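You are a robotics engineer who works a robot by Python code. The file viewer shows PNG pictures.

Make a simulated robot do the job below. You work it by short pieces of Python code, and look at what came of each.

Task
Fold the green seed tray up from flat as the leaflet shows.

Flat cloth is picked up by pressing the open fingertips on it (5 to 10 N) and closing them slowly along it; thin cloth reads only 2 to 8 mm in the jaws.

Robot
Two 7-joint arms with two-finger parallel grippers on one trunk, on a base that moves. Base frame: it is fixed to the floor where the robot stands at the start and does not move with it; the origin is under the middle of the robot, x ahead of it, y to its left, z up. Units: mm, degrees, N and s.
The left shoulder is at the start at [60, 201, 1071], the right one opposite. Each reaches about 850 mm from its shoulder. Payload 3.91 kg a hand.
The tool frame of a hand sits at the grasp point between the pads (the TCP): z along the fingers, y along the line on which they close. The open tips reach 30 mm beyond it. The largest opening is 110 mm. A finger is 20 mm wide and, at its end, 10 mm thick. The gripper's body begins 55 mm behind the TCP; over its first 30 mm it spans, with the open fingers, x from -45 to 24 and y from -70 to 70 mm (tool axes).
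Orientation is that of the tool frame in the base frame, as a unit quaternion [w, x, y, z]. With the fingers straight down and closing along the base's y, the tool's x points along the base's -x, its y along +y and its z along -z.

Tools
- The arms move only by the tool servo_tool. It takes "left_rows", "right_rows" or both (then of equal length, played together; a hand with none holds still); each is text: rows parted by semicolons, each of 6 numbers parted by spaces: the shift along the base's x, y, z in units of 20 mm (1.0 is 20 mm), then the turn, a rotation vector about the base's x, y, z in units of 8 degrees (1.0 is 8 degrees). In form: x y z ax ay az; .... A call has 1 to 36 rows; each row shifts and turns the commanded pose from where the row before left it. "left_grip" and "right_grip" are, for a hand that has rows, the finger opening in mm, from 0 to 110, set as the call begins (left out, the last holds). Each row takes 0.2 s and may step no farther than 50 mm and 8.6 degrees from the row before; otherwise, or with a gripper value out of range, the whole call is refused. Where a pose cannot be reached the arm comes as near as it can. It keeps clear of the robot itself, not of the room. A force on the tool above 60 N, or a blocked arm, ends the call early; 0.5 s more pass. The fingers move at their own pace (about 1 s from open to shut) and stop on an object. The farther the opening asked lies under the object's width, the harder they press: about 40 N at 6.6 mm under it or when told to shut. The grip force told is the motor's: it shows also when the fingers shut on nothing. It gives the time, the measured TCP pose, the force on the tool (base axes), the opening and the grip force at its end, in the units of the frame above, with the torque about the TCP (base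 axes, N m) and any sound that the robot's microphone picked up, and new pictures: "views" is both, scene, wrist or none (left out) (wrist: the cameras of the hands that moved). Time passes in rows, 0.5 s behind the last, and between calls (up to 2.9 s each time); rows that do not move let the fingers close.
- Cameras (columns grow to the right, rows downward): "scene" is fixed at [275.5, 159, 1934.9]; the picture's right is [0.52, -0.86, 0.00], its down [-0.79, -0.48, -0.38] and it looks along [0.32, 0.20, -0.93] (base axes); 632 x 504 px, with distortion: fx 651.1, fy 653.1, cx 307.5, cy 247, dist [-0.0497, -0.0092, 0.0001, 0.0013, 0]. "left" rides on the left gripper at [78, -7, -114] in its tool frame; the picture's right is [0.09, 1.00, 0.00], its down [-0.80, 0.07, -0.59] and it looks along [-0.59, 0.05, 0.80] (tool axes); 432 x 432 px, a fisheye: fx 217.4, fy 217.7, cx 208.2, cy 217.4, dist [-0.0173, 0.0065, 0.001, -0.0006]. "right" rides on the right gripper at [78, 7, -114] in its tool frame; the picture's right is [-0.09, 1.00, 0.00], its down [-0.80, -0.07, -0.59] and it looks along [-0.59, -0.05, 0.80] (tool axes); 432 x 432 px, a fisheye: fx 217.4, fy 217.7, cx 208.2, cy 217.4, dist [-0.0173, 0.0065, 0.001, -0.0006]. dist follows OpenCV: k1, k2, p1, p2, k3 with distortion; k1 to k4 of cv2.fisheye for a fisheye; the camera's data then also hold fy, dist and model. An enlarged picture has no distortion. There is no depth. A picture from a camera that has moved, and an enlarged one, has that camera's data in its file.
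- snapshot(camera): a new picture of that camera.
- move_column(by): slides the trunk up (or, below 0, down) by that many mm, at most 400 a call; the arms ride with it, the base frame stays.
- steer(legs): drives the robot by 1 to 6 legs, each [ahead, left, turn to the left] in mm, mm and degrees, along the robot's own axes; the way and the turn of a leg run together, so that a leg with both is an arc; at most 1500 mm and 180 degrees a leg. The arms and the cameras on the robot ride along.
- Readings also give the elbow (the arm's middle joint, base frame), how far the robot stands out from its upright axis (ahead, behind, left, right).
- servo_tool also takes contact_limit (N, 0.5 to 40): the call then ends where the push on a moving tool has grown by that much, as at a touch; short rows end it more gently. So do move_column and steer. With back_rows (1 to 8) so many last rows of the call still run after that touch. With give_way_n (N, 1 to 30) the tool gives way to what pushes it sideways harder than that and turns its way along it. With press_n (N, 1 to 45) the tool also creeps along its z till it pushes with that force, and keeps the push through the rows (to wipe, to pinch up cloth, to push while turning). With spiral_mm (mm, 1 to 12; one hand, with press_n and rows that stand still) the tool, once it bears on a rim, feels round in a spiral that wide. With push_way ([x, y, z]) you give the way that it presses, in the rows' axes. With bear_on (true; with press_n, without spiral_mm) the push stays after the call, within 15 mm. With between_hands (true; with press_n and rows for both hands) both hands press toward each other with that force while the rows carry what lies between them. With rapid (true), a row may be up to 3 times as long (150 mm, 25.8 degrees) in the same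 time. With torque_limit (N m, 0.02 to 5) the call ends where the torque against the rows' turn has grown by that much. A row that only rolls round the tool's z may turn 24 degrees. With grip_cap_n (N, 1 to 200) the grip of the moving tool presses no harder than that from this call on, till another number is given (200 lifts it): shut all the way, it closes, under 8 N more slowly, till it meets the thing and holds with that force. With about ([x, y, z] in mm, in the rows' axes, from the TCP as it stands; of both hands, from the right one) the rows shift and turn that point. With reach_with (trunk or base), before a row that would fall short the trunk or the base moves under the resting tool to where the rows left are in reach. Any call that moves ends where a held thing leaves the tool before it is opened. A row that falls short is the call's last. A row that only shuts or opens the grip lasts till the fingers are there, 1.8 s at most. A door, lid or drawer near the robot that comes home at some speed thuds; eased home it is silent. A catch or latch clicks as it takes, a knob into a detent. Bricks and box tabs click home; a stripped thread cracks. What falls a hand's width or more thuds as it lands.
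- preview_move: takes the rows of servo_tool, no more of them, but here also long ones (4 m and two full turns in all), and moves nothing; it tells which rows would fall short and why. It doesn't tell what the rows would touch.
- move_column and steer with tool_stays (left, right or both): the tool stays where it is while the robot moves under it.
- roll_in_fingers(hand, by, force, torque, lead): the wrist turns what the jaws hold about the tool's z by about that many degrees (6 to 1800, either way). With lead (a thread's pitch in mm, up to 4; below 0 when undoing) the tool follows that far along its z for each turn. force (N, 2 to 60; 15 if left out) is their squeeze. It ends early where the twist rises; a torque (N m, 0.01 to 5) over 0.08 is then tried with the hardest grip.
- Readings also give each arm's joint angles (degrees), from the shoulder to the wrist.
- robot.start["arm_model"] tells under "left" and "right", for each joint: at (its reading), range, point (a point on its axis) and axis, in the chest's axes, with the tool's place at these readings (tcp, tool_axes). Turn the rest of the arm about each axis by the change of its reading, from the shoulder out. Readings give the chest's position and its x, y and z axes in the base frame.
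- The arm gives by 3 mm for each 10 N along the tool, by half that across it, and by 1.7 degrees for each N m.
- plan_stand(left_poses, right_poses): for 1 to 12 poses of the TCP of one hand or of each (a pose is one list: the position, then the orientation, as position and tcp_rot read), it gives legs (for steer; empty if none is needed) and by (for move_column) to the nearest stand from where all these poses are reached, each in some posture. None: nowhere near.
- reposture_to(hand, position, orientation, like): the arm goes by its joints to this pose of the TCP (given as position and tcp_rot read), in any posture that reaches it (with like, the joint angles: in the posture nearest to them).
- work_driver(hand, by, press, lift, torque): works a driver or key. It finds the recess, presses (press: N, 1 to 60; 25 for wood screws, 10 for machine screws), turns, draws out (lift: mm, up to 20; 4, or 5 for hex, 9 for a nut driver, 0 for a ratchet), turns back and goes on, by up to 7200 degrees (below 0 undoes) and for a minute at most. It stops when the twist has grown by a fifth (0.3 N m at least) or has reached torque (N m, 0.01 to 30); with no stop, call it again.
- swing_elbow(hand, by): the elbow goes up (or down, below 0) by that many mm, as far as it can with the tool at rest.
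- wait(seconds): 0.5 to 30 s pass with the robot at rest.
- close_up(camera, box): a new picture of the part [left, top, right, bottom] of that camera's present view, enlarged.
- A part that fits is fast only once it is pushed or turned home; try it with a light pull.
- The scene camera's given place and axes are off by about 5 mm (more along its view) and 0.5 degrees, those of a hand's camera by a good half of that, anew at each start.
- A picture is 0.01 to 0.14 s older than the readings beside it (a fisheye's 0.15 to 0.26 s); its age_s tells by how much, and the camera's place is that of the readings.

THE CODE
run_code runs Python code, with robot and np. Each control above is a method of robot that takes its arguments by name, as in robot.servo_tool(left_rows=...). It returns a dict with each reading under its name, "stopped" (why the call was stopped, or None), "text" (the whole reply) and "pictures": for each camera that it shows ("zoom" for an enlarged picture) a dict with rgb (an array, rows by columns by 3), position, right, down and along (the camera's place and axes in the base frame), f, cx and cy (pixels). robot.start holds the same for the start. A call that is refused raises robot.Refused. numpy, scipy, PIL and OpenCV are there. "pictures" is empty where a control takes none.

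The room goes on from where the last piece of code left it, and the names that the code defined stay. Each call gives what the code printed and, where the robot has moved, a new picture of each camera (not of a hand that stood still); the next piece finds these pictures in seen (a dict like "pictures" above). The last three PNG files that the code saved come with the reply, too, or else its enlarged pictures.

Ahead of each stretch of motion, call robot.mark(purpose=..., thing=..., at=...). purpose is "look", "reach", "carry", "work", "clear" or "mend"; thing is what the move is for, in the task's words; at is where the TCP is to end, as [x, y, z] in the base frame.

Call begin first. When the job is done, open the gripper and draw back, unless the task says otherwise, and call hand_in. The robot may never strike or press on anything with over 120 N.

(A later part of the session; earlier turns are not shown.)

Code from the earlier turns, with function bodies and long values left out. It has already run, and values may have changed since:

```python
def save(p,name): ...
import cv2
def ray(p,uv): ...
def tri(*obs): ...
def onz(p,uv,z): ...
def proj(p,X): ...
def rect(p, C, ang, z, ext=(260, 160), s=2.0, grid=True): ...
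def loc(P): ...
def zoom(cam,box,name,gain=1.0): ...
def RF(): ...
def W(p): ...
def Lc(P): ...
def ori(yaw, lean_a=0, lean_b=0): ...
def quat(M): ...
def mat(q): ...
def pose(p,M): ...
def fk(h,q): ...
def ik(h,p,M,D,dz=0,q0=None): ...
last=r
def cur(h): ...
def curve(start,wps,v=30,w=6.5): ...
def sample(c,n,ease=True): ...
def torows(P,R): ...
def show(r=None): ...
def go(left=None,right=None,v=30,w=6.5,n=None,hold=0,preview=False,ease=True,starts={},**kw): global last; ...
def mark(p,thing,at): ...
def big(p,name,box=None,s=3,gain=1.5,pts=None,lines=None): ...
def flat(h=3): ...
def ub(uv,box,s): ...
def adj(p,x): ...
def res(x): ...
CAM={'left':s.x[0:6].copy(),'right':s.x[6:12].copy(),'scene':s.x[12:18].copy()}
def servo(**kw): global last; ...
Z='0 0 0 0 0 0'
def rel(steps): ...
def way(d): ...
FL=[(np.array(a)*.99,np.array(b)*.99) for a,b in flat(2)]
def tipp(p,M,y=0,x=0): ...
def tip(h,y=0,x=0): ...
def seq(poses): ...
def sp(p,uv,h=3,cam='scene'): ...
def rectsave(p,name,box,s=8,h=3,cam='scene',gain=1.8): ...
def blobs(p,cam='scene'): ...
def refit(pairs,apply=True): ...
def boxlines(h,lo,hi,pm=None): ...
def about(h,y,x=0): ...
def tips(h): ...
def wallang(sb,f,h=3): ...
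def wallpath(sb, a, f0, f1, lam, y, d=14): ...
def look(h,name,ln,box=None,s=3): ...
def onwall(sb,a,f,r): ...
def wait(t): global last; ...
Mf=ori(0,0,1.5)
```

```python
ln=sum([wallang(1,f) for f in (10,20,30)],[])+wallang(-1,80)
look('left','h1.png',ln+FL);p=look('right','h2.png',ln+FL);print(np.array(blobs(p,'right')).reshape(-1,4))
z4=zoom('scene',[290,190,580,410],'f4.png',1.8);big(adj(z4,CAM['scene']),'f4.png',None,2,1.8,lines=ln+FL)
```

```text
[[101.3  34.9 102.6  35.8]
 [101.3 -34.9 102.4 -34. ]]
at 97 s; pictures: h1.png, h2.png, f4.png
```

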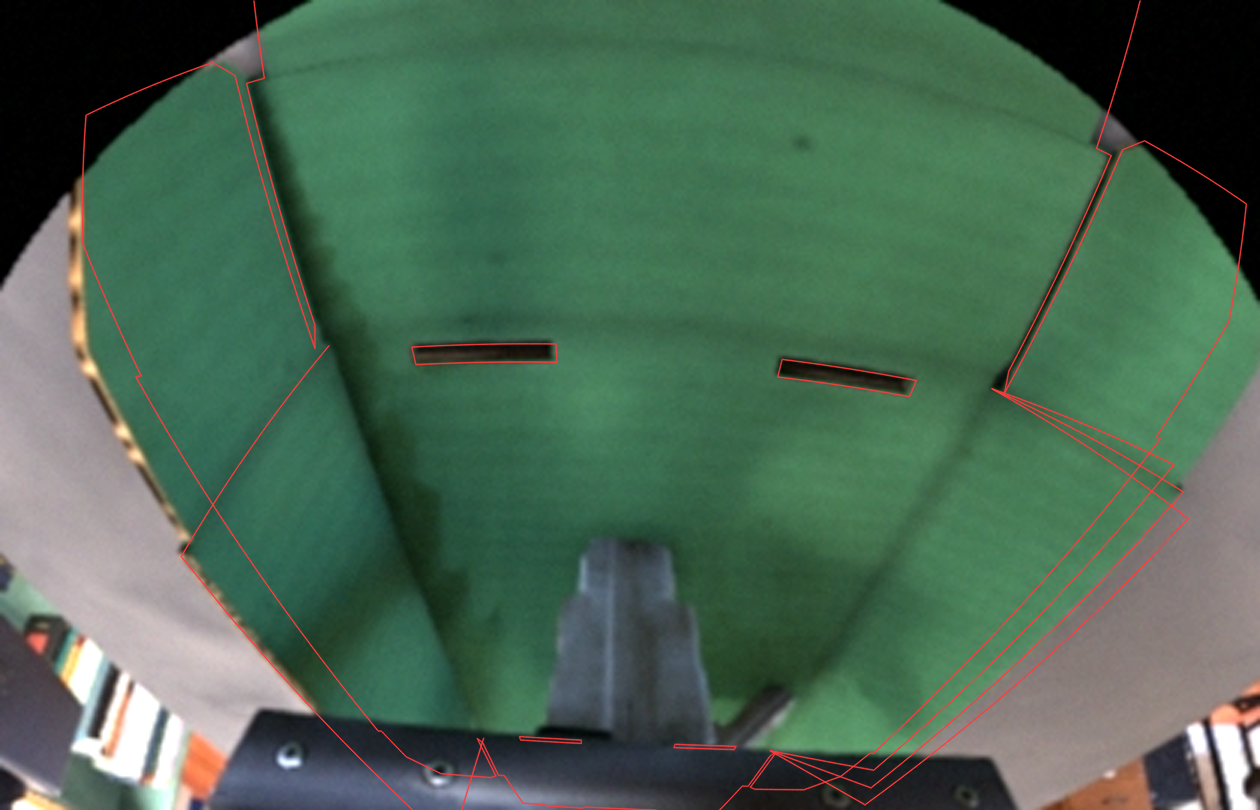

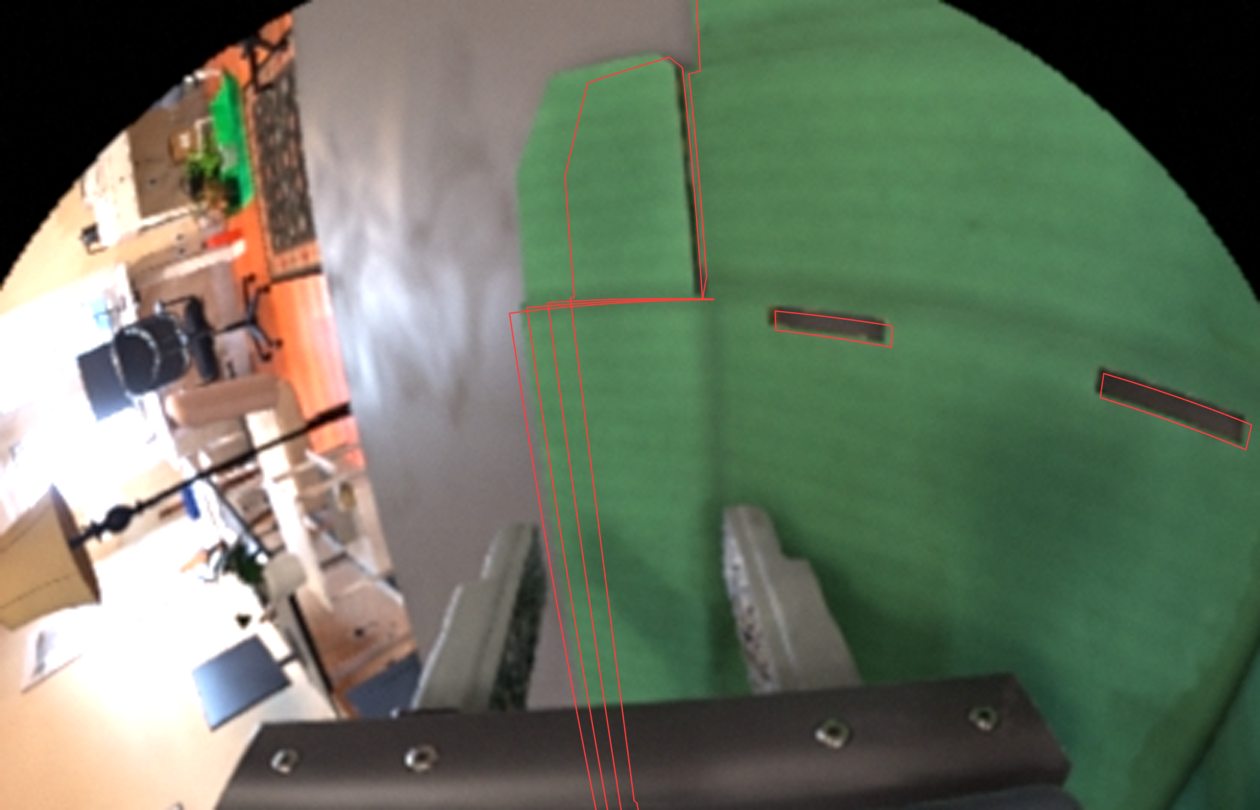

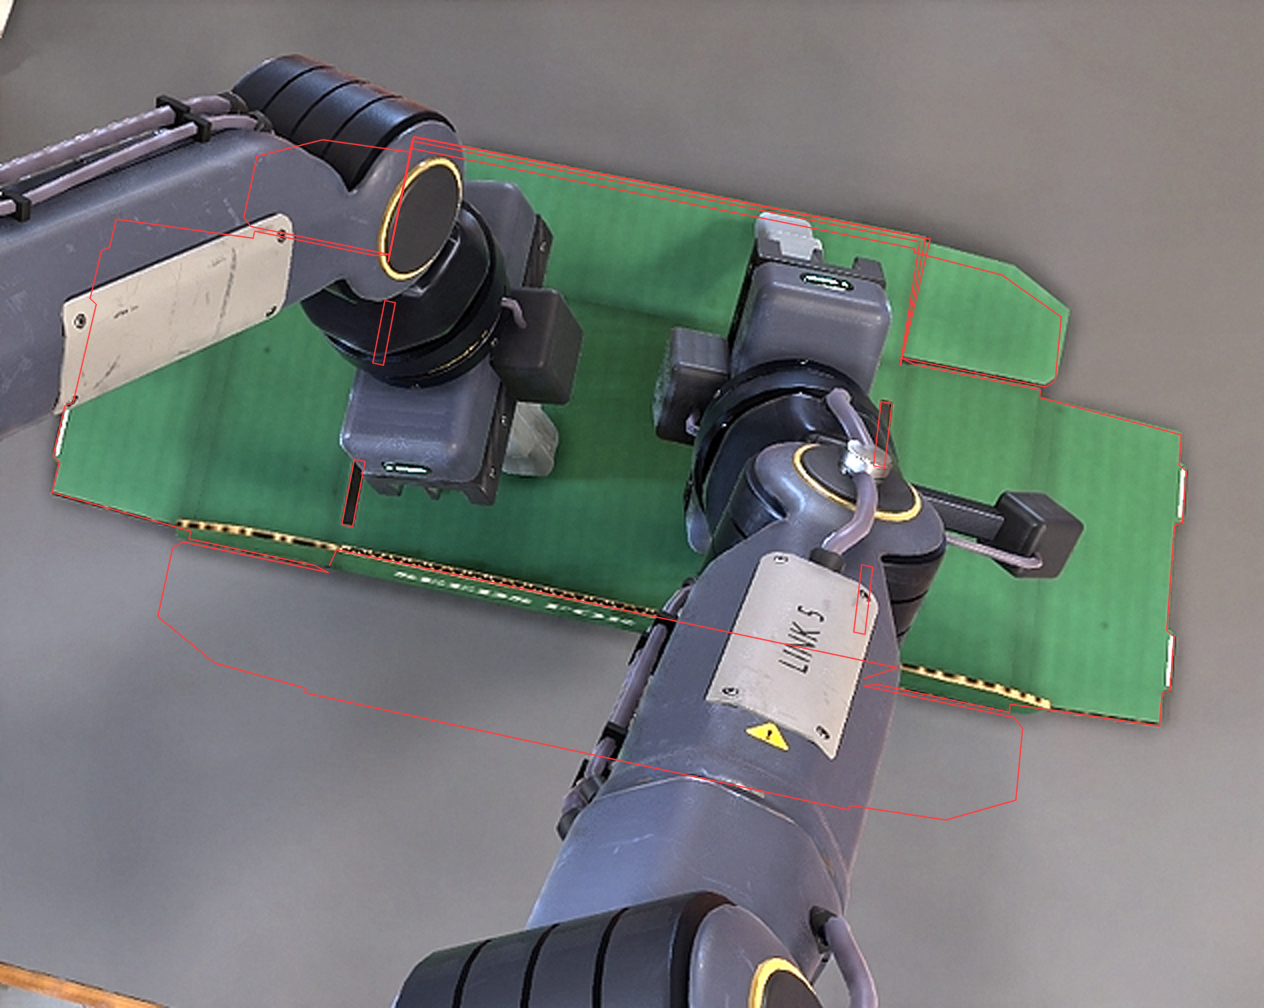

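```python
M8=ori(0,0,8)
p0,M0=cur('right');stt={'right':(p0+[0,0.5,-6.5],M0)}
wp=[(p0+[0,0,14],M0),tipp([40,112,48],ori(0,0,-15),-35),tipp([38,120.5,30],M8,-35)]
go(right=wp+[tipp([38,117,5],M8,-35)]+wallpath(1,38,20,140,8,-35,13),starts=stt,preview=True,v=12)
```

```text
22 every row is in reach
at 97 s; pictures: scene
```

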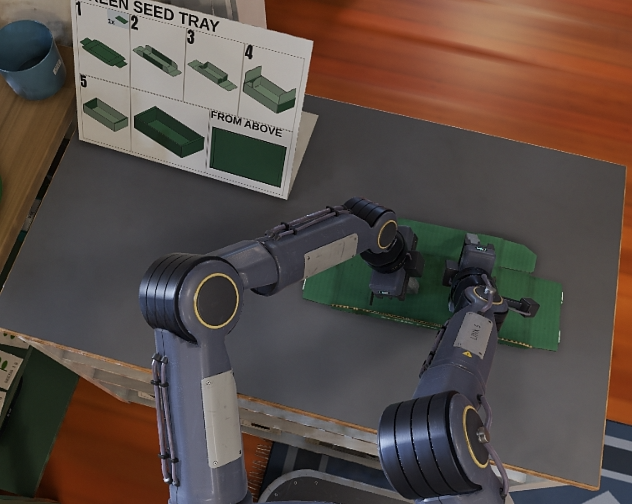

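```python
wp=[(p0+[0,0,14],M0),tipp([40,112,48],ori(0,0,-15),-31),tipp([38,120.5,26],M8,-31)]
mark('reach','far long wall',wp[-1][0])
go(right=wp,starts=stt,v=16,w=7,ease=False,right_grip=62,grip_cap_n=200,hold=1)
tips('right');print(last['right_joint angles'])
p=look('right','h2.png',wallang(1,20)+FL)
```

```text
t 99.1 stopped: None {}
  left [-48.3  -4.4  33.8] yaw 177.2 lean [-25.3   0.9] F [-2.  -1.1 24. ] T [-0.1, -0.06, 0.02] w 0.0 2.6
  right [38.8 94.7 56.8] yaw 0.1 lean [-0.1  7.8] F [-0.5 -0.3  0.2] T [-0.0, 0.02, 0.0] w 62.1 0.1
  > right joints allow a turn about the tool's z of: [250.0, -110.0]
  tips +y,-y [38.9 59.9 31.3] [ 38.9 121.4  22.9]
[-12.6, 81.4, 11.2, 22.6, -27.9, 91.3, -71.6]
at 99 s; pictures: scene, right, h2.png
```

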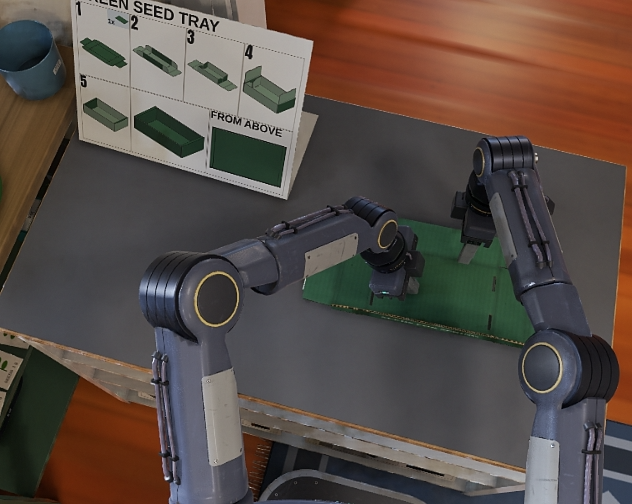

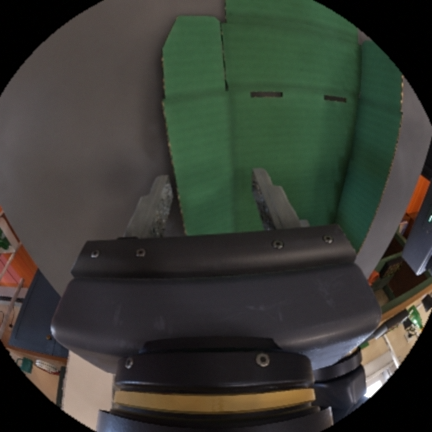

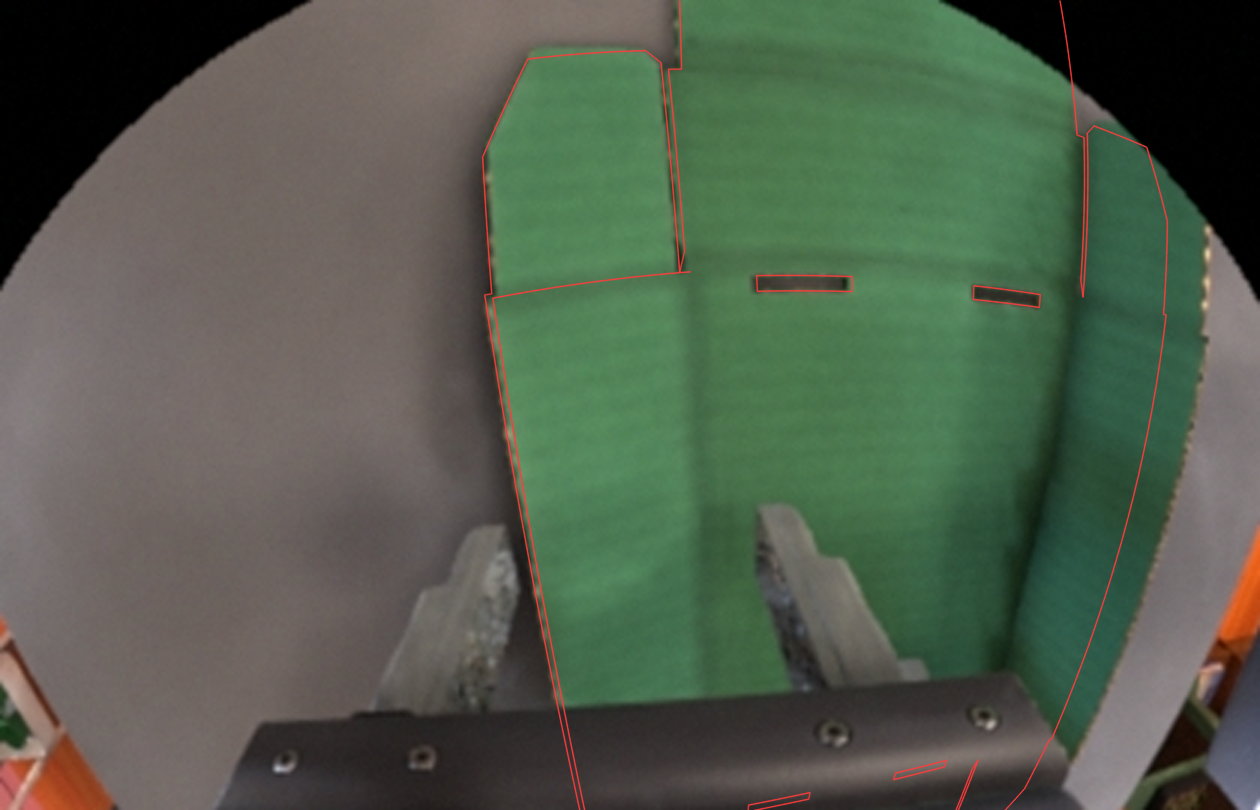

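```python
wp=wallpath(1,38,20,141,8,-31,13);wp=[(p+[0,-0.8,0],M) for p,M in wp]
mark('work','far long wall (fold up and crease)',wp[-1][0])
go(right=[tipp([38,118,12],M8,-31),tipp([38,116,5],M8,-31)]+wp,v=6,hold=3)
tips('right')
ln=sum([wallang(1,f) for f in (130,140,150)],[])
look('left','h1.png',ln+FL);
```

```text
t 104.2 stopped: None {}
  left [-48.2  -4.4  33.8] yaw 177.2 lean [-25.3   0.9] F [-2.2 -2.6 25.8] T [-0.09, -0.05, -0.03] w 0.0 2.5
  right [37.9  6.7 61.1] yaw 0.2 lean [ 0.1 -0.7] F [0.9 7.1 3.2] T [0.3, -0.02, 0.03] w 62.9 3.1
  > right joints allow a turn about the tool's z of: [280.0, -130.0]
  tips +y,-y [ 38.  -24.4  30.8] [37.8 38.5 31.5]
at 104 s; pictures: scene, right, h1.png
```

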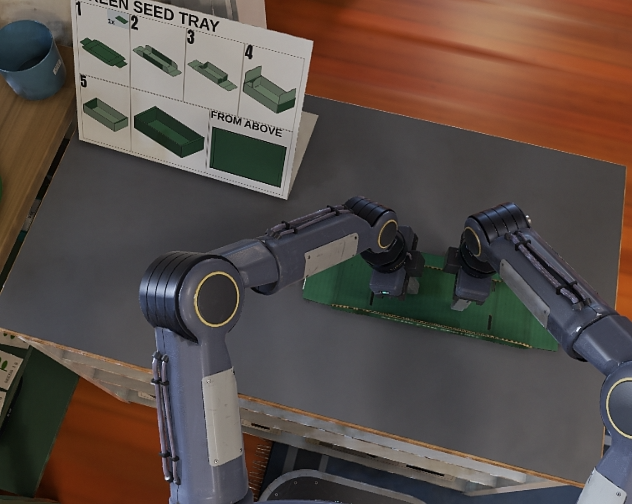

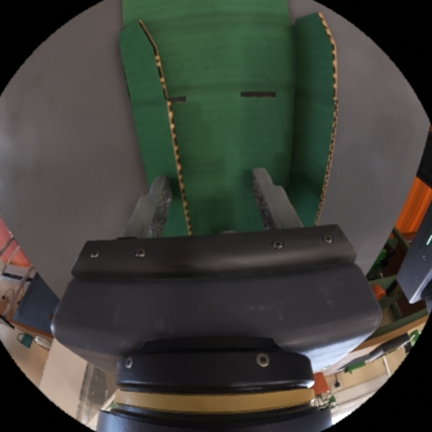

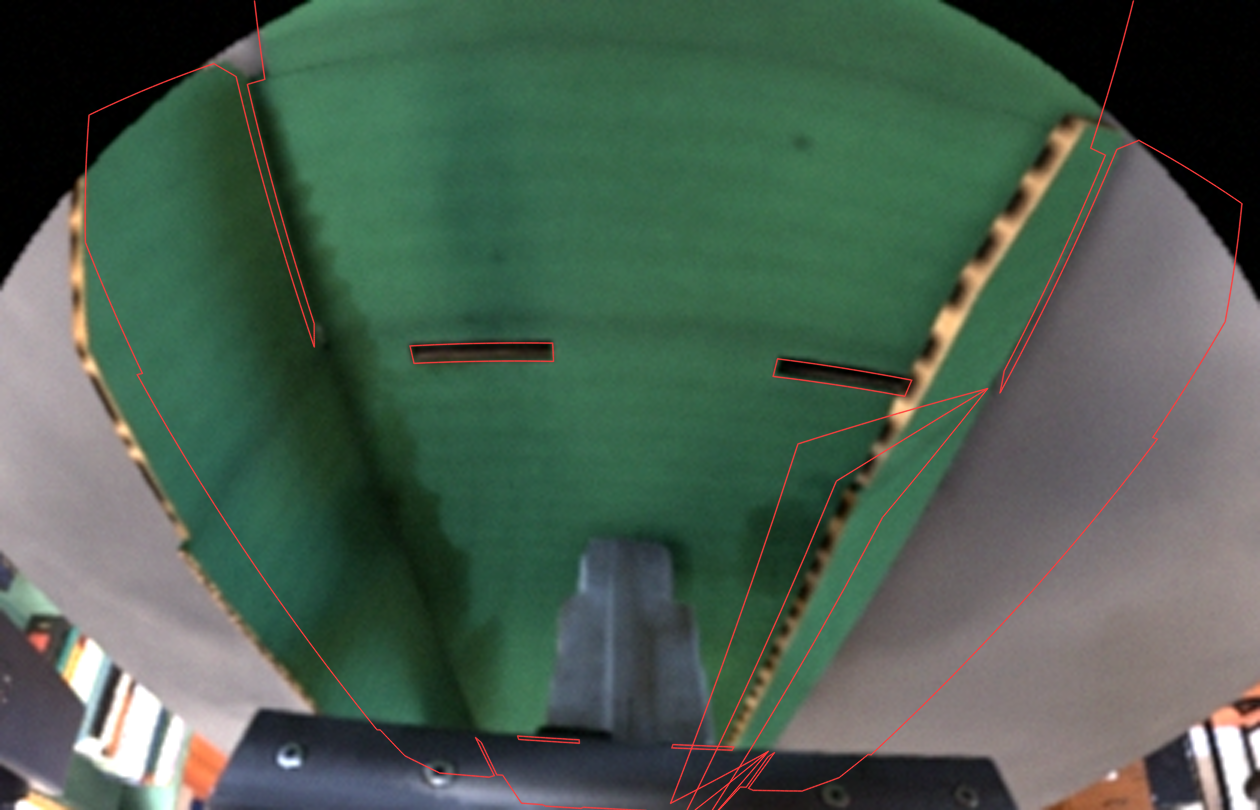

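```python
wait(1);wait(6)
servo(right_rows=rel([[0,-0.5,-3.2],[0,0,0],[0,0,0]]));tips('right')
wait(1);wait(8);wait(2);tips('right')
```

```text
t 105.2 stopped: None {}
  left [-48.2  -4.4  33.8] yaw 177.2 lean [-25.3   0.9] F [-2.2 -2.2 25.5] T [-0.13, 0.0, -0.05] w 0.0 3.1
  right [37.9  6.5 61. ] yaw 0.2 lean [ 0.1 -0.5] F [-0.7  6.8  3.4] T [0.33, 0.03, -0.01] w 62.9 3.5
t 111.2 stopped: None {}
  left [-48.2  -4.4  33.8] yaw 177.2 lean [-25.3   0.9] F [-1.5 -3.1 25.6] T [-0.09, -0.01, -0.03] w 0.0 2.3
  right [38.   6.3 60.9] yaw 0.2 lean [-0.  -0.6] F [-0.4  5.3  3.7] T [0.3, 0.04, 0.0] w 62.8 3.2
t 111.9 stopped: None {}
  left [-48.3  -4.5  33.8] yaw 177.4 lean [-25.3   0.8] F [-1.1 -1.7 25.4] T [-0.07, -0.02, -0.02] w 0.0 2.2
  right [37.3  5.6 57.3] yaw 0.2 lean [ 0.1 -0.8] F [0.9 2.8 9. ] T [0.37, 0.03, 0.0] w 62.3 1.8
  > right joints allow a turn about the tool's z of: [280.0, -130.0]
  tips +y,-y [ 37.4 -25.1  26.9] [37.2 37.2 27.7]
t 113.0 stopped: None {}
  left [-48.3  -4.5  33.8] yaw 177.2 lean [-25.4   0.8] F [-2.7 -2.3 24.5] T [-0.09, -0.02, -0.03] w 0.0 2.4
  right [37.4  5.4 57. ] yaw 0.2 lean [ 0.1 -0.7] F [0.4 2.7 9.5] T [0.36, -0.03, -0.04] w 62.3 1.3
t 121.0 stopped: None {}
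  left [-48.2  -4.5  33.8] yaw 177.2 lean [-25.4   0.8] F [-1.7 -2.9 24.2] T [-0.07, -0.02, -0.02] w 0.0 2.5
  right [37.4  5.4 57. ] yaw 0.2 lean [ 0.1 -0.7] F [-0.2  2.9  8.2] T [0.36, 0.03, -0.04] w 62.3 1.1
t 123.0 stopped: None {}
  left [-48.2  -4.5  33.8] yaw 177.2 lean [-25.4   0.8] F [-1.9 -1.8 24.5] T [-0.09, -0.03, -0.01] w 0.0 2.2
  right [37.4  5.4 57. ] yaw 0.2 lean [ 0.1 -0.7] F [0.4 3.1 8.6] T [0.35, -0.01, -0.03] w 62.3 0.6
  tips +y,-y [ 37.4 -25.4  26.7] [37.2 36.9 27.4]
at 123 s; pictures: scene
```

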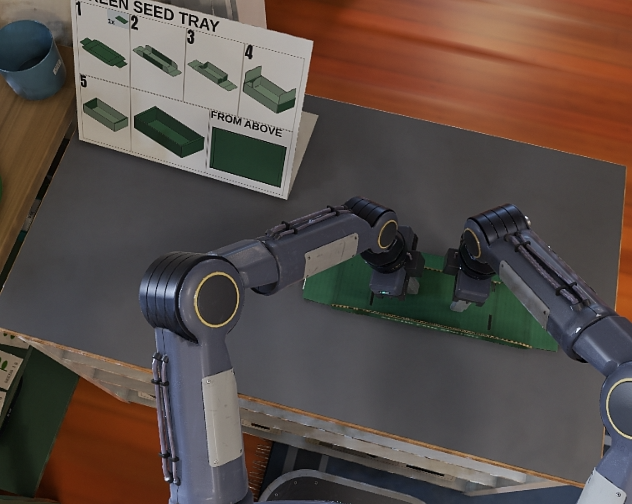

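```python
look('left','h1.png',ln+FL);look('right','h2.png',ln+wallang(-1,80)+FL);
```

```text
at 123 s; pictures: h1.png, h2.png
```

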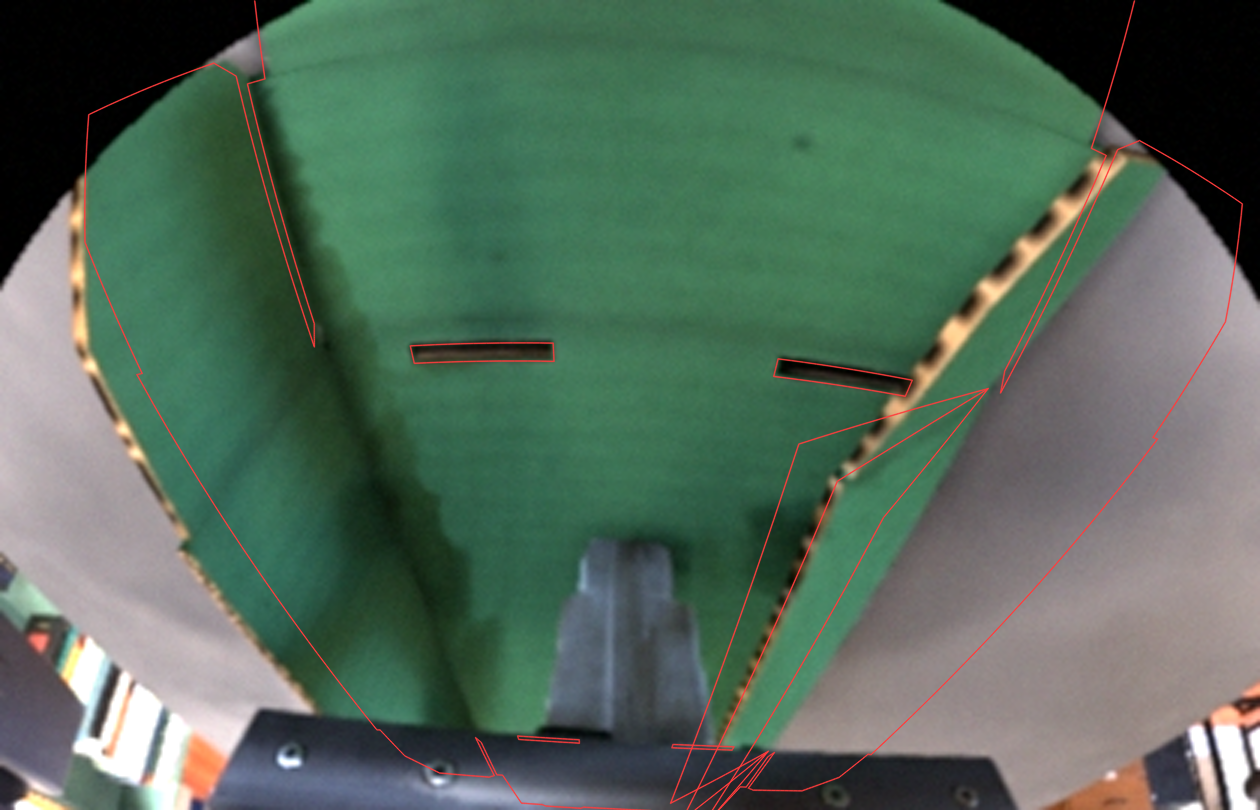

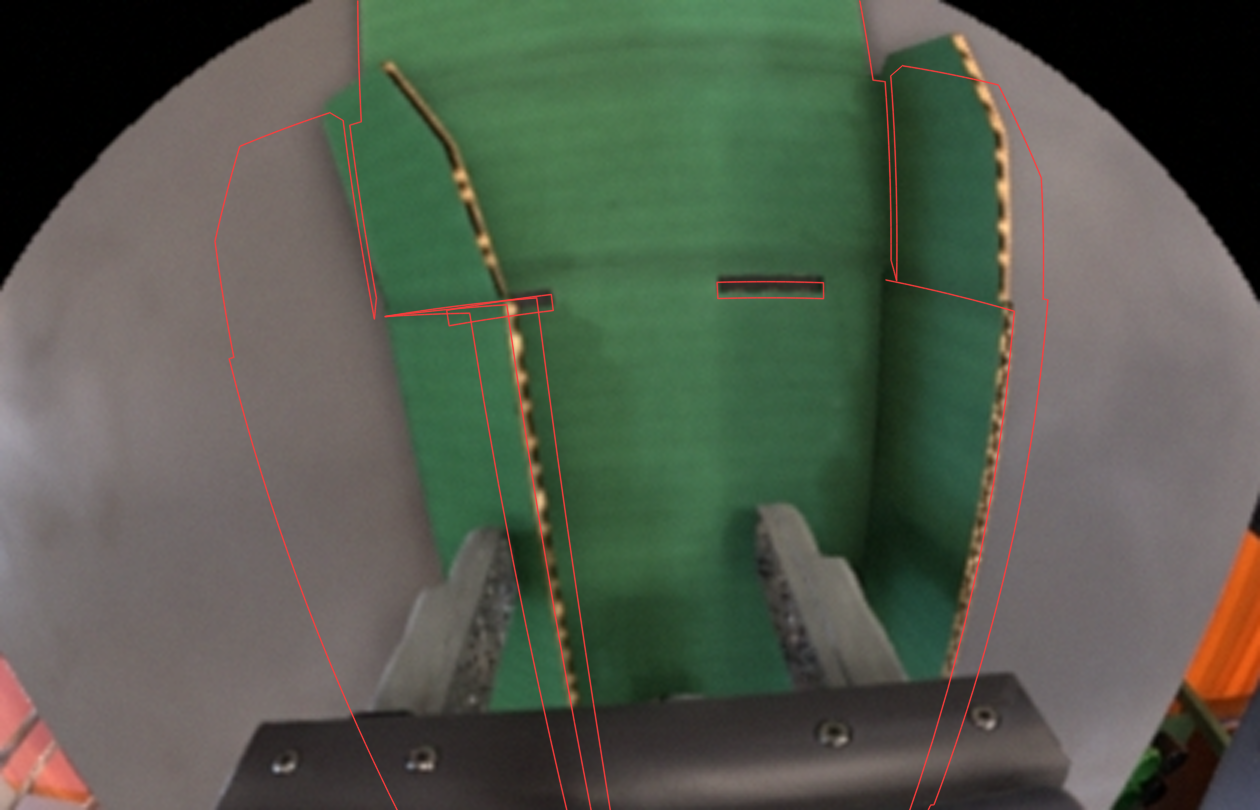

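```python
M=ori(0);MRe=ori(-90,2.2);MLe=ori(-90,-2.2)
p0,M0=cur('right');p1,M1=cur('left')
mark('clear','far long wall',tipp([40,80,61],M,-31)[0])
go(right=[tipp([38,57,43],M,-31),tipp([38,74,49],M,-31),tipp([40,80,61],M,-31)],starts={'right':(p0+[0,-0.6,-2.6],M)},v=14,ease=False)
eR=tipp([221,0,9],MRe,-22.5);eL=tipp([-221,0,9],MLe,22.5)
mark('reach','end flaps',eR[0])
go(left=[(p1+[-6,0,14],M1),tipp([-205,0,20],MLe,22.5),eL],right=[([90,15,92],ori(-35)),tipp([215,0,30],MRe,-22.5),eR],starts={'left':(p1+[0,0,-7],M1)},v=20,w=7,left_grip=45,right_grip=45,grip_cap_n=200,hold=1)
tips('left');tips('right')
ln=wallang(1,80)+wallang(-1,80)
p=look('left','h1.png',ln+FL);print(np.array(blobs(p,'left')).reshape(-1,4));p=look('right','h2.png',ln+FL);print(np.array(blobs(p,'right')).reshape(-1,4))
z4=zoom('scene',[290,190,580,410],'f4.png',1.8);big(adj(z4,CAM['scene']),'f4.png',None,2,1.8,lines=ln+FL)
```

```text
t 125.0 stopped: None {}
  left [-48.1  -4.4  33.8] yaw 177.2 lean [-25.4   0.8] F [-2.  -2.5 24.7] T [-0.09, -0.06, 0.02] w 0.0 2.3
  right [41.4 47.5 87.9] yaw 0.3 lean [-0.   0.4] F [0.2 1.  1.3] T [0.01, -0.0, 0.02] w 61.9 0.1
  > right joints allow a turn about the tool's z of: [270.0, -120.0]
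t 129.6 stopped: None {}
  left [-198.    -3.2   35.5] yaw -89.9 lean [-2.6  0.3] F [ 0.4  0.3 -0.1] T [-0.02, -0.03, 0.01] w 44.7 0.1
  right [200.4   0.6  41.8] yaw -90.2 lean [2.3 0.1] F [-0.3 -0.5  0. ] T [-0.01, 0.01, -0.03] w 45.1 0.1
  > left joints allow a turn about the tool's z of: [210.0, -210.0]
  > right joints allow a turn about the tool's z of: [210.0, -200.0]
  tips +y,-y [-218.9   -3.4    4.5] [-174.3   -3.4    6.6]
  tips +y,-y [176.7   0.6  12.8] [221.8   0.5  10.9]
[]
[[101.3  34.9 102.9  33.4]]
at 130 s; pictures: scene, right, left, h1.png, h2.png, f4.png
```

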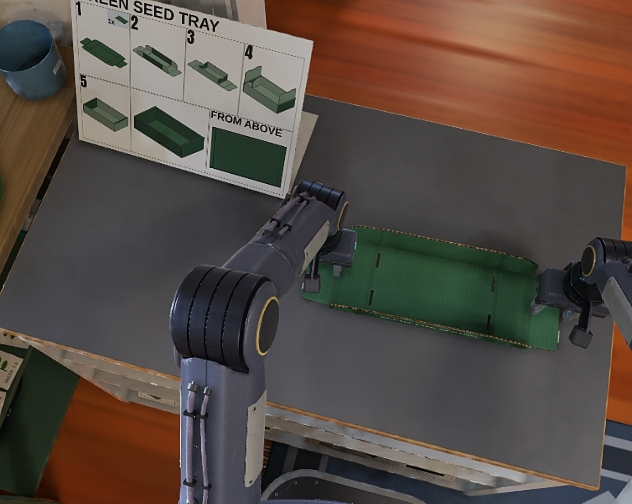

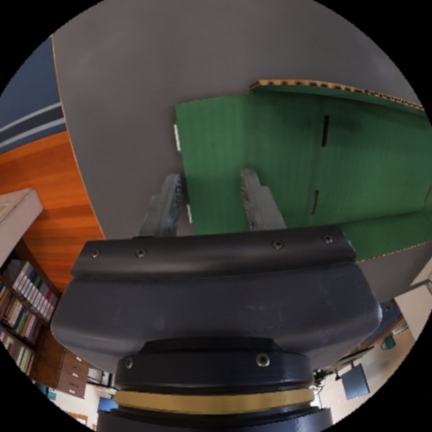

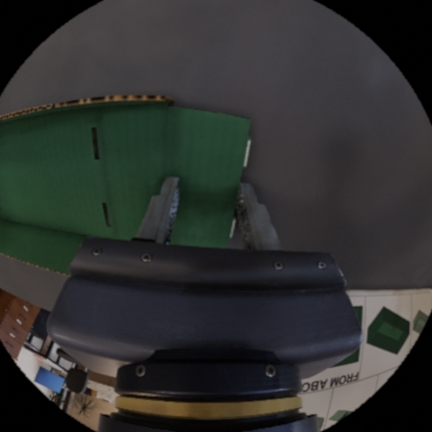

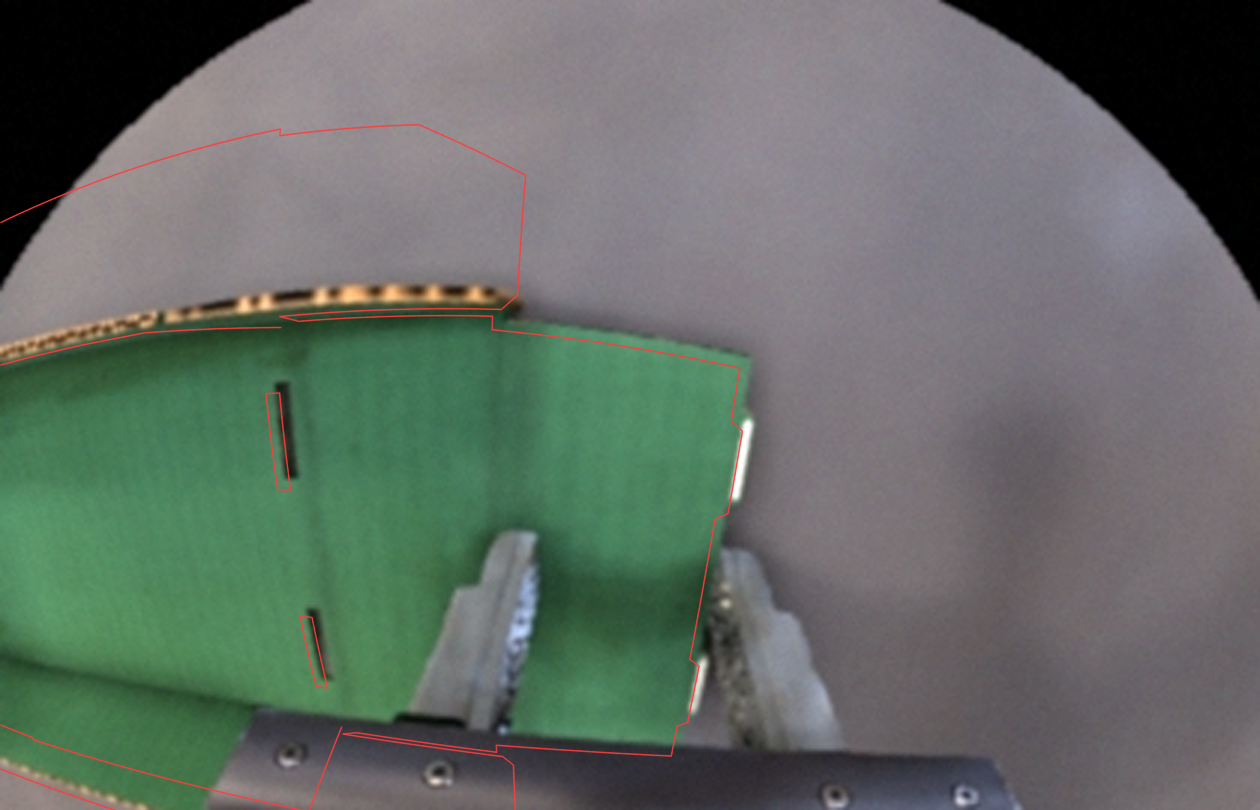

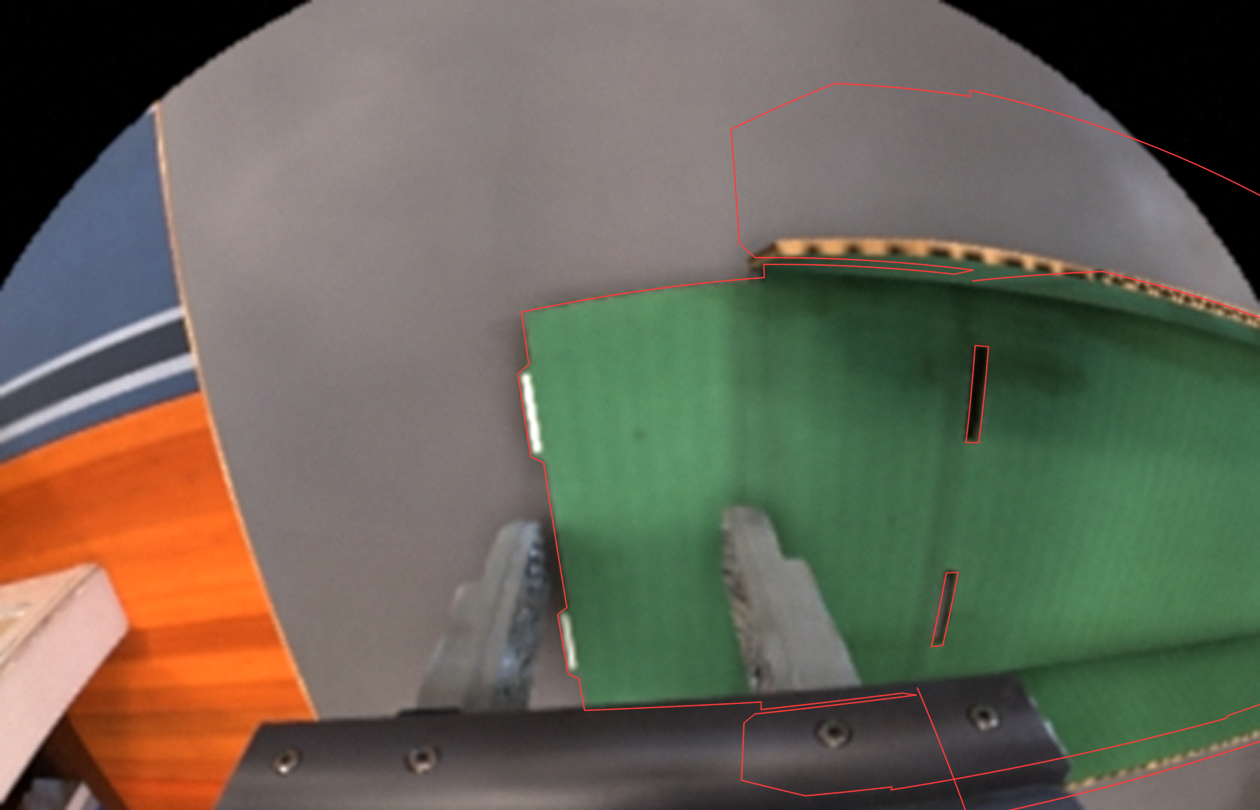

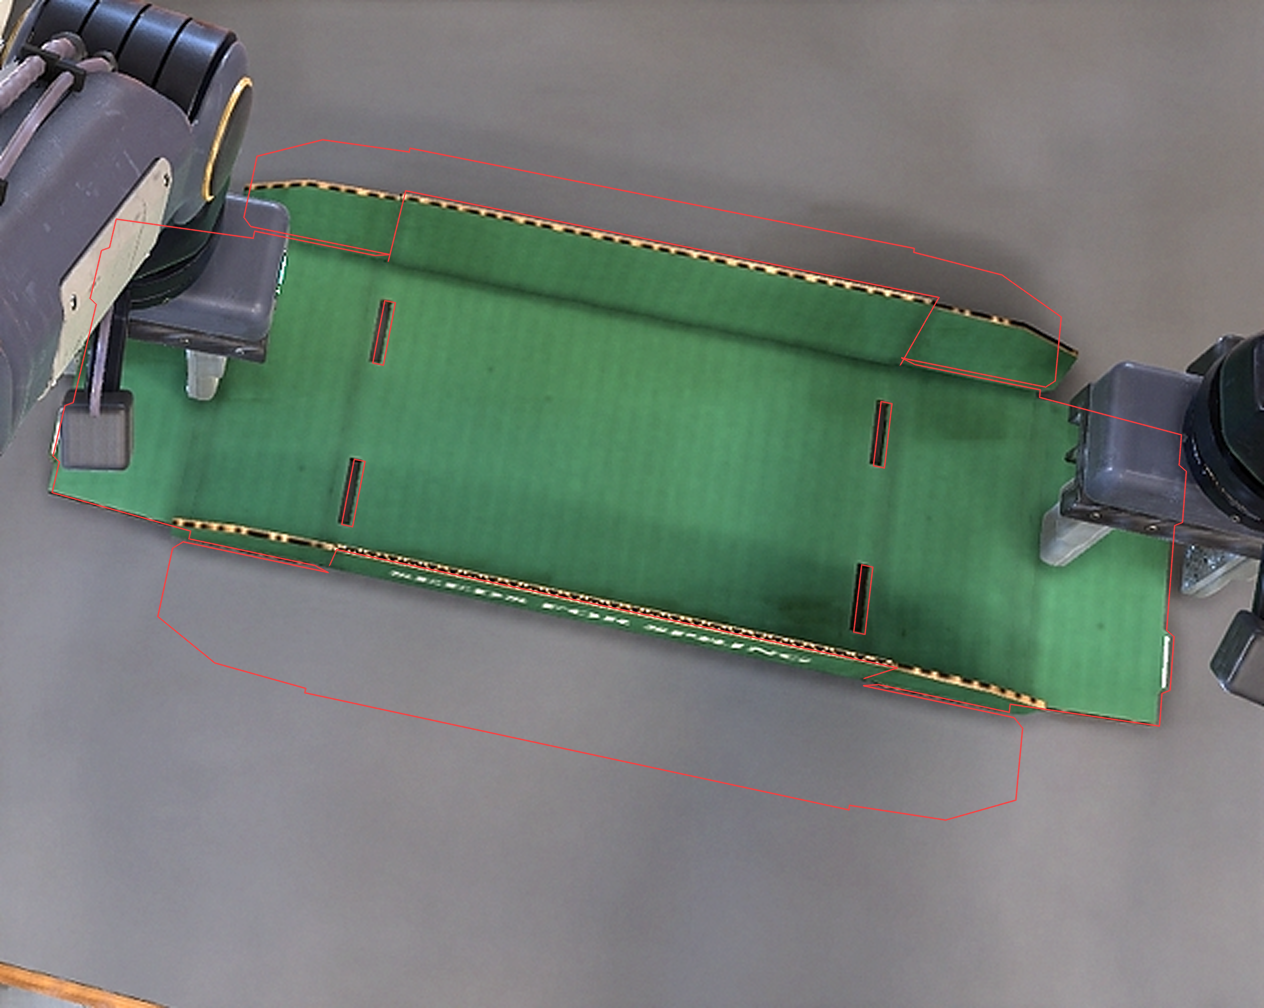

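```python
pr=blobs(z4);print(len(pr))
if len(pr)>=3: refit(pr)
pL=zoom('left',[150,140,270,245],'h1.png',2.2);pR=zoom('right',[150,130,270,240],'h2.png',1.6)
for h,p,sg in (('left',pL,-1),('right',pR,1)):
    im=np.asarray(p['rgb']).astype(float);g=cv2.GaussianBlur(im[...,1]-(im[...,0]+im[...,2])/2,(0,0),1);th=np.percentile(g,75)/2
    for row in (130,150,170):
        cs=np.nonzero(g[row]>th)[0];c=cs.max()+.5 if sg<0 else cs.min()-.5;print(h,row,c,sp(p,(c,row),3,h))
    w=last[h+'_gripper_width']/2;tips(h)
    big(adj(p,CAM[h]),'h1.png' if sg<0 else 'h2.png',None,2,2.2 if sg<0 else 1.6,pts=[tip(h,y,x) for y in (w,-w) for x in (10.8,-10.8)])
```

```text
4
shift [-1.7 -0.1] turn 0.09 res [ 0.2  0.2  0.   0.2 -0.  -0.3 -0.2 -0.1]
left 130 341.5 [-222.   -28.1    3. ]
left 150 323.5 [-219.1  -23.2    3. ]
left 170 319.5 [-219.1  -18.5    3. ]
  tips +y,-y [-217.2   -3.     4.5] [-172.5   -3.     6.6]
right 130 121.5 [219.  -19.5   3. ]
right 150 124.5 [219.1 -14.8   3. ]
right 170 128.5 [218.9 -10.    3. ]
  tips +y,-y [178.4   0.4  12.8] [223.5   0.2  10.9]
at 130 s; pictures: h1.png, h2.png
```

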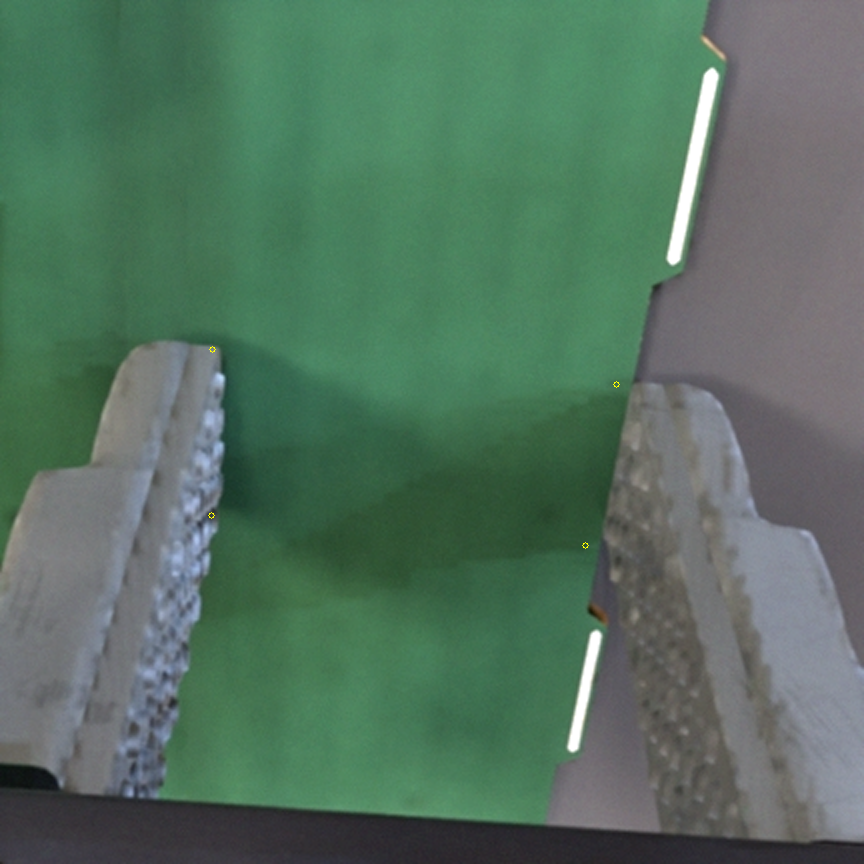

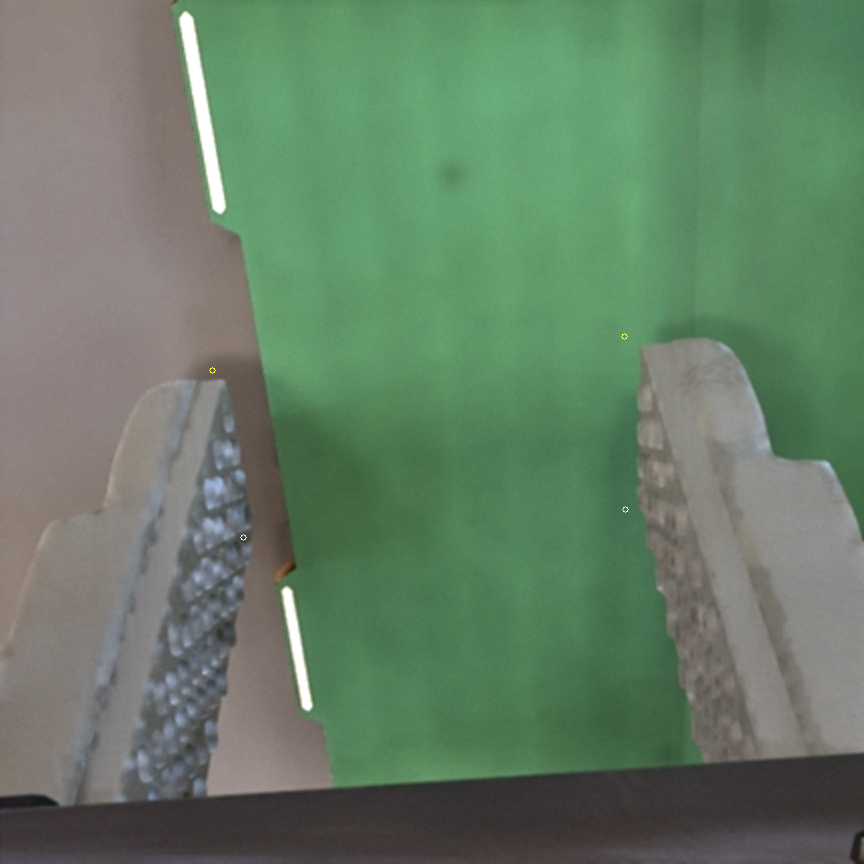

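```python
mark('reach','end flaps',tipp([220.5,0,1],MRe,-22.5)[0])
servo(left_rows=rel([[-1.8,0.5,0,0,0.3,0],[-0.6,0.5,-1.6],[0,0,-2.0],[0,0,0]]),right_rows=rel([[-0.7,0,-4],[-0.5,0,-3.8],[0,0,-2.0],[0,0,0]]))
tips('left');tips('right')
pL=zoom('left',[150,140,270,245],'h1.png',2.2);pR=zoom('right',[150,130,270,240],'h2.png',1.6)
```

```text
t 131.0 stopped: None {}
  left [-199.9    1.4   32.3] yaw -90.0 lean [-2.3  0.3] F [ 1.3 -0.2  0.9] T [0.03, -0.02, 0.01] w 44.7 0.4
  right [199.6   0.4  33.3] yaw -90.2 lean [2.3 0.1] F [ 0.5  0.6 -0.2] T [-0.0, 0.02, -0.04] w 45.1 0.0
  > left joints allow a turn about the tool's z of: [210.0, -210.0]
  > right joints allow a turn about the tool's z of: [210.0, -200.0]
  tips +y,-y [-221.     1.3    1.5] [-176.3    1.3    3.2]
  tips +y,-y [175.9   0.4   4.3] [221.    0.2   2.4]
at 131 s; pictures: scene, right, left, h1.png, h2.png
```

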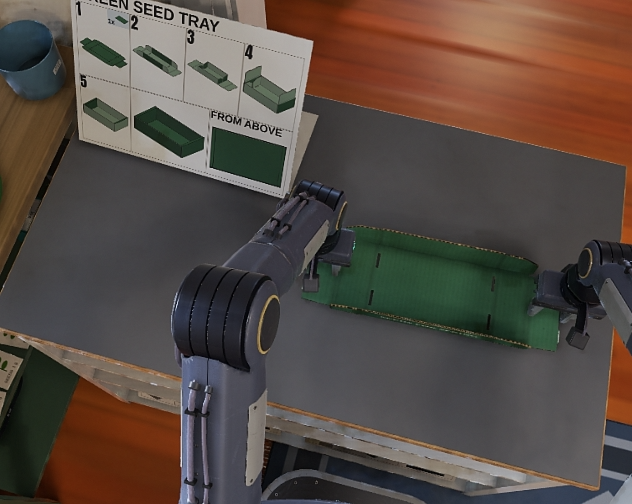

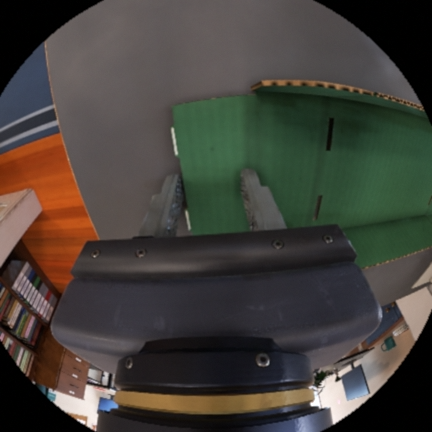

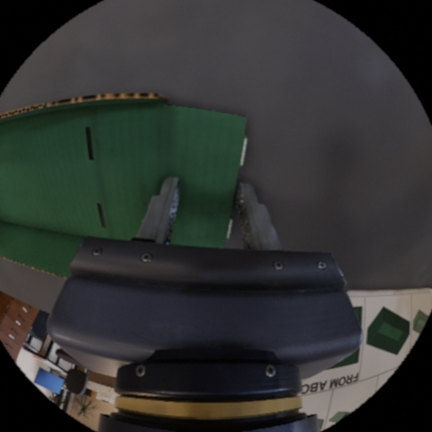

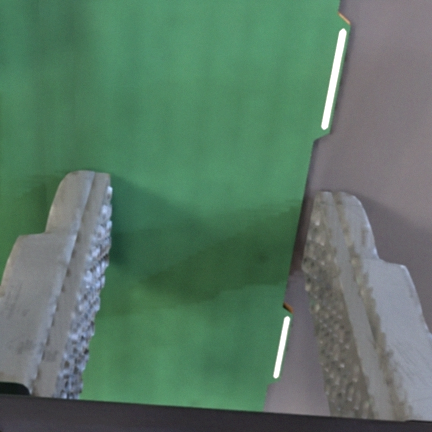

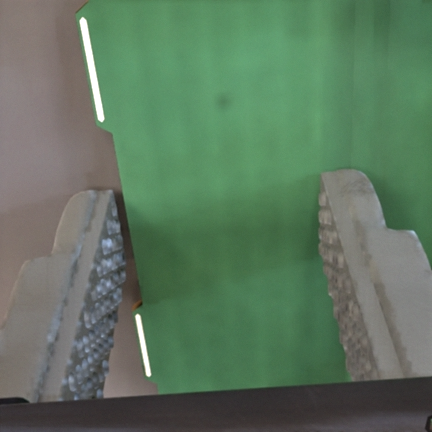

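```python
mark('work','right end flap (raise its edge)',tipp([166,0,3],ori(-90,-50),30)[0])
servo(left_rows='; '.join([Z]*3),press_n=26,push_way=[0,0,-1],bear_on=True)
servo(right_rows='; '.join([Z]*4),press_n=28,push_way=[0,0,-1])
servo(right_rows=Z,right_grip=28,grip_cap_n=17)
tips('left');tips('right')
pR=zoom('right',[150,130,270,240],'h2.png',1.6)
rowsR=rel([[-0.5,0,0,0,-2,0]]+[[0,0,0,0,-3.5,0]]*4+[[0,0,0,0,-4.6,0]]*8)
print(robot.preview_move(right_rows=rowsR,about=about('right',30))['text'])
```

```text
t 132.0 stopped: None {}
  left [-200.8   -1.2   31.9] yaw -90.0 lean [-2.5  0.1] F [-1.1 -3.8 23.7] T [-0.12, -0.18, -0.01] w 44.6 0.1
  right [200.5  -1.3  31.5] yaw -90.1 lean [2.4 0.1] F [ 1.  -0.   0.9] T [-0.03, 0.01, 0.04] w 44.9 0.0
  > left joints allow a turn about the tool's z of: [210.0, -210.0]
t 133.0 stopped: None {}
  left [-200.8   -1.2   31.9] yaw -90.0 lean [-2.6 -0. ] F [-1.8 -2.2 25.6] T [-0.07, -0.15, 0.0] w 44.6 0.1
  right [199.6  -0.5  32.2] yaw -90.2 lean [2.6 0. ] F [ 2.  -7.  29.3] T [-0.2, 0.15, 0.01] w 45.0 0.1
  > right joints allow a turn about the tool's z of: [210.0, -210.0]
t 138.2 stopped: None {}
  left [-200.8   -1.2   31.9] yaw -90.0 lean [-2.6 -0. ] F [-1.6 -2.1 24. ] T [-0.09, -0.15, 0.01] w 44.7 0.1
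  right [201.1  -0.2  33. ] yaw -90.1 lean [2.8 0. ] F [ 2.4 -6.3 27.4] T [-0.13, 0.28, -0.02] w 42.8 14.8
  > right joints allow a turn about the tool's z of: [210.0, -210.0]
  tips +y,-y [-221.8   -1.2    1. ] [-177.1   -1.2    3. ]
  tips +y,-y [178.3  -0.2   4.1] [221.   -0.3   2. ]
every row is in reach
at 139 s; pictures: scene, h2.png
```

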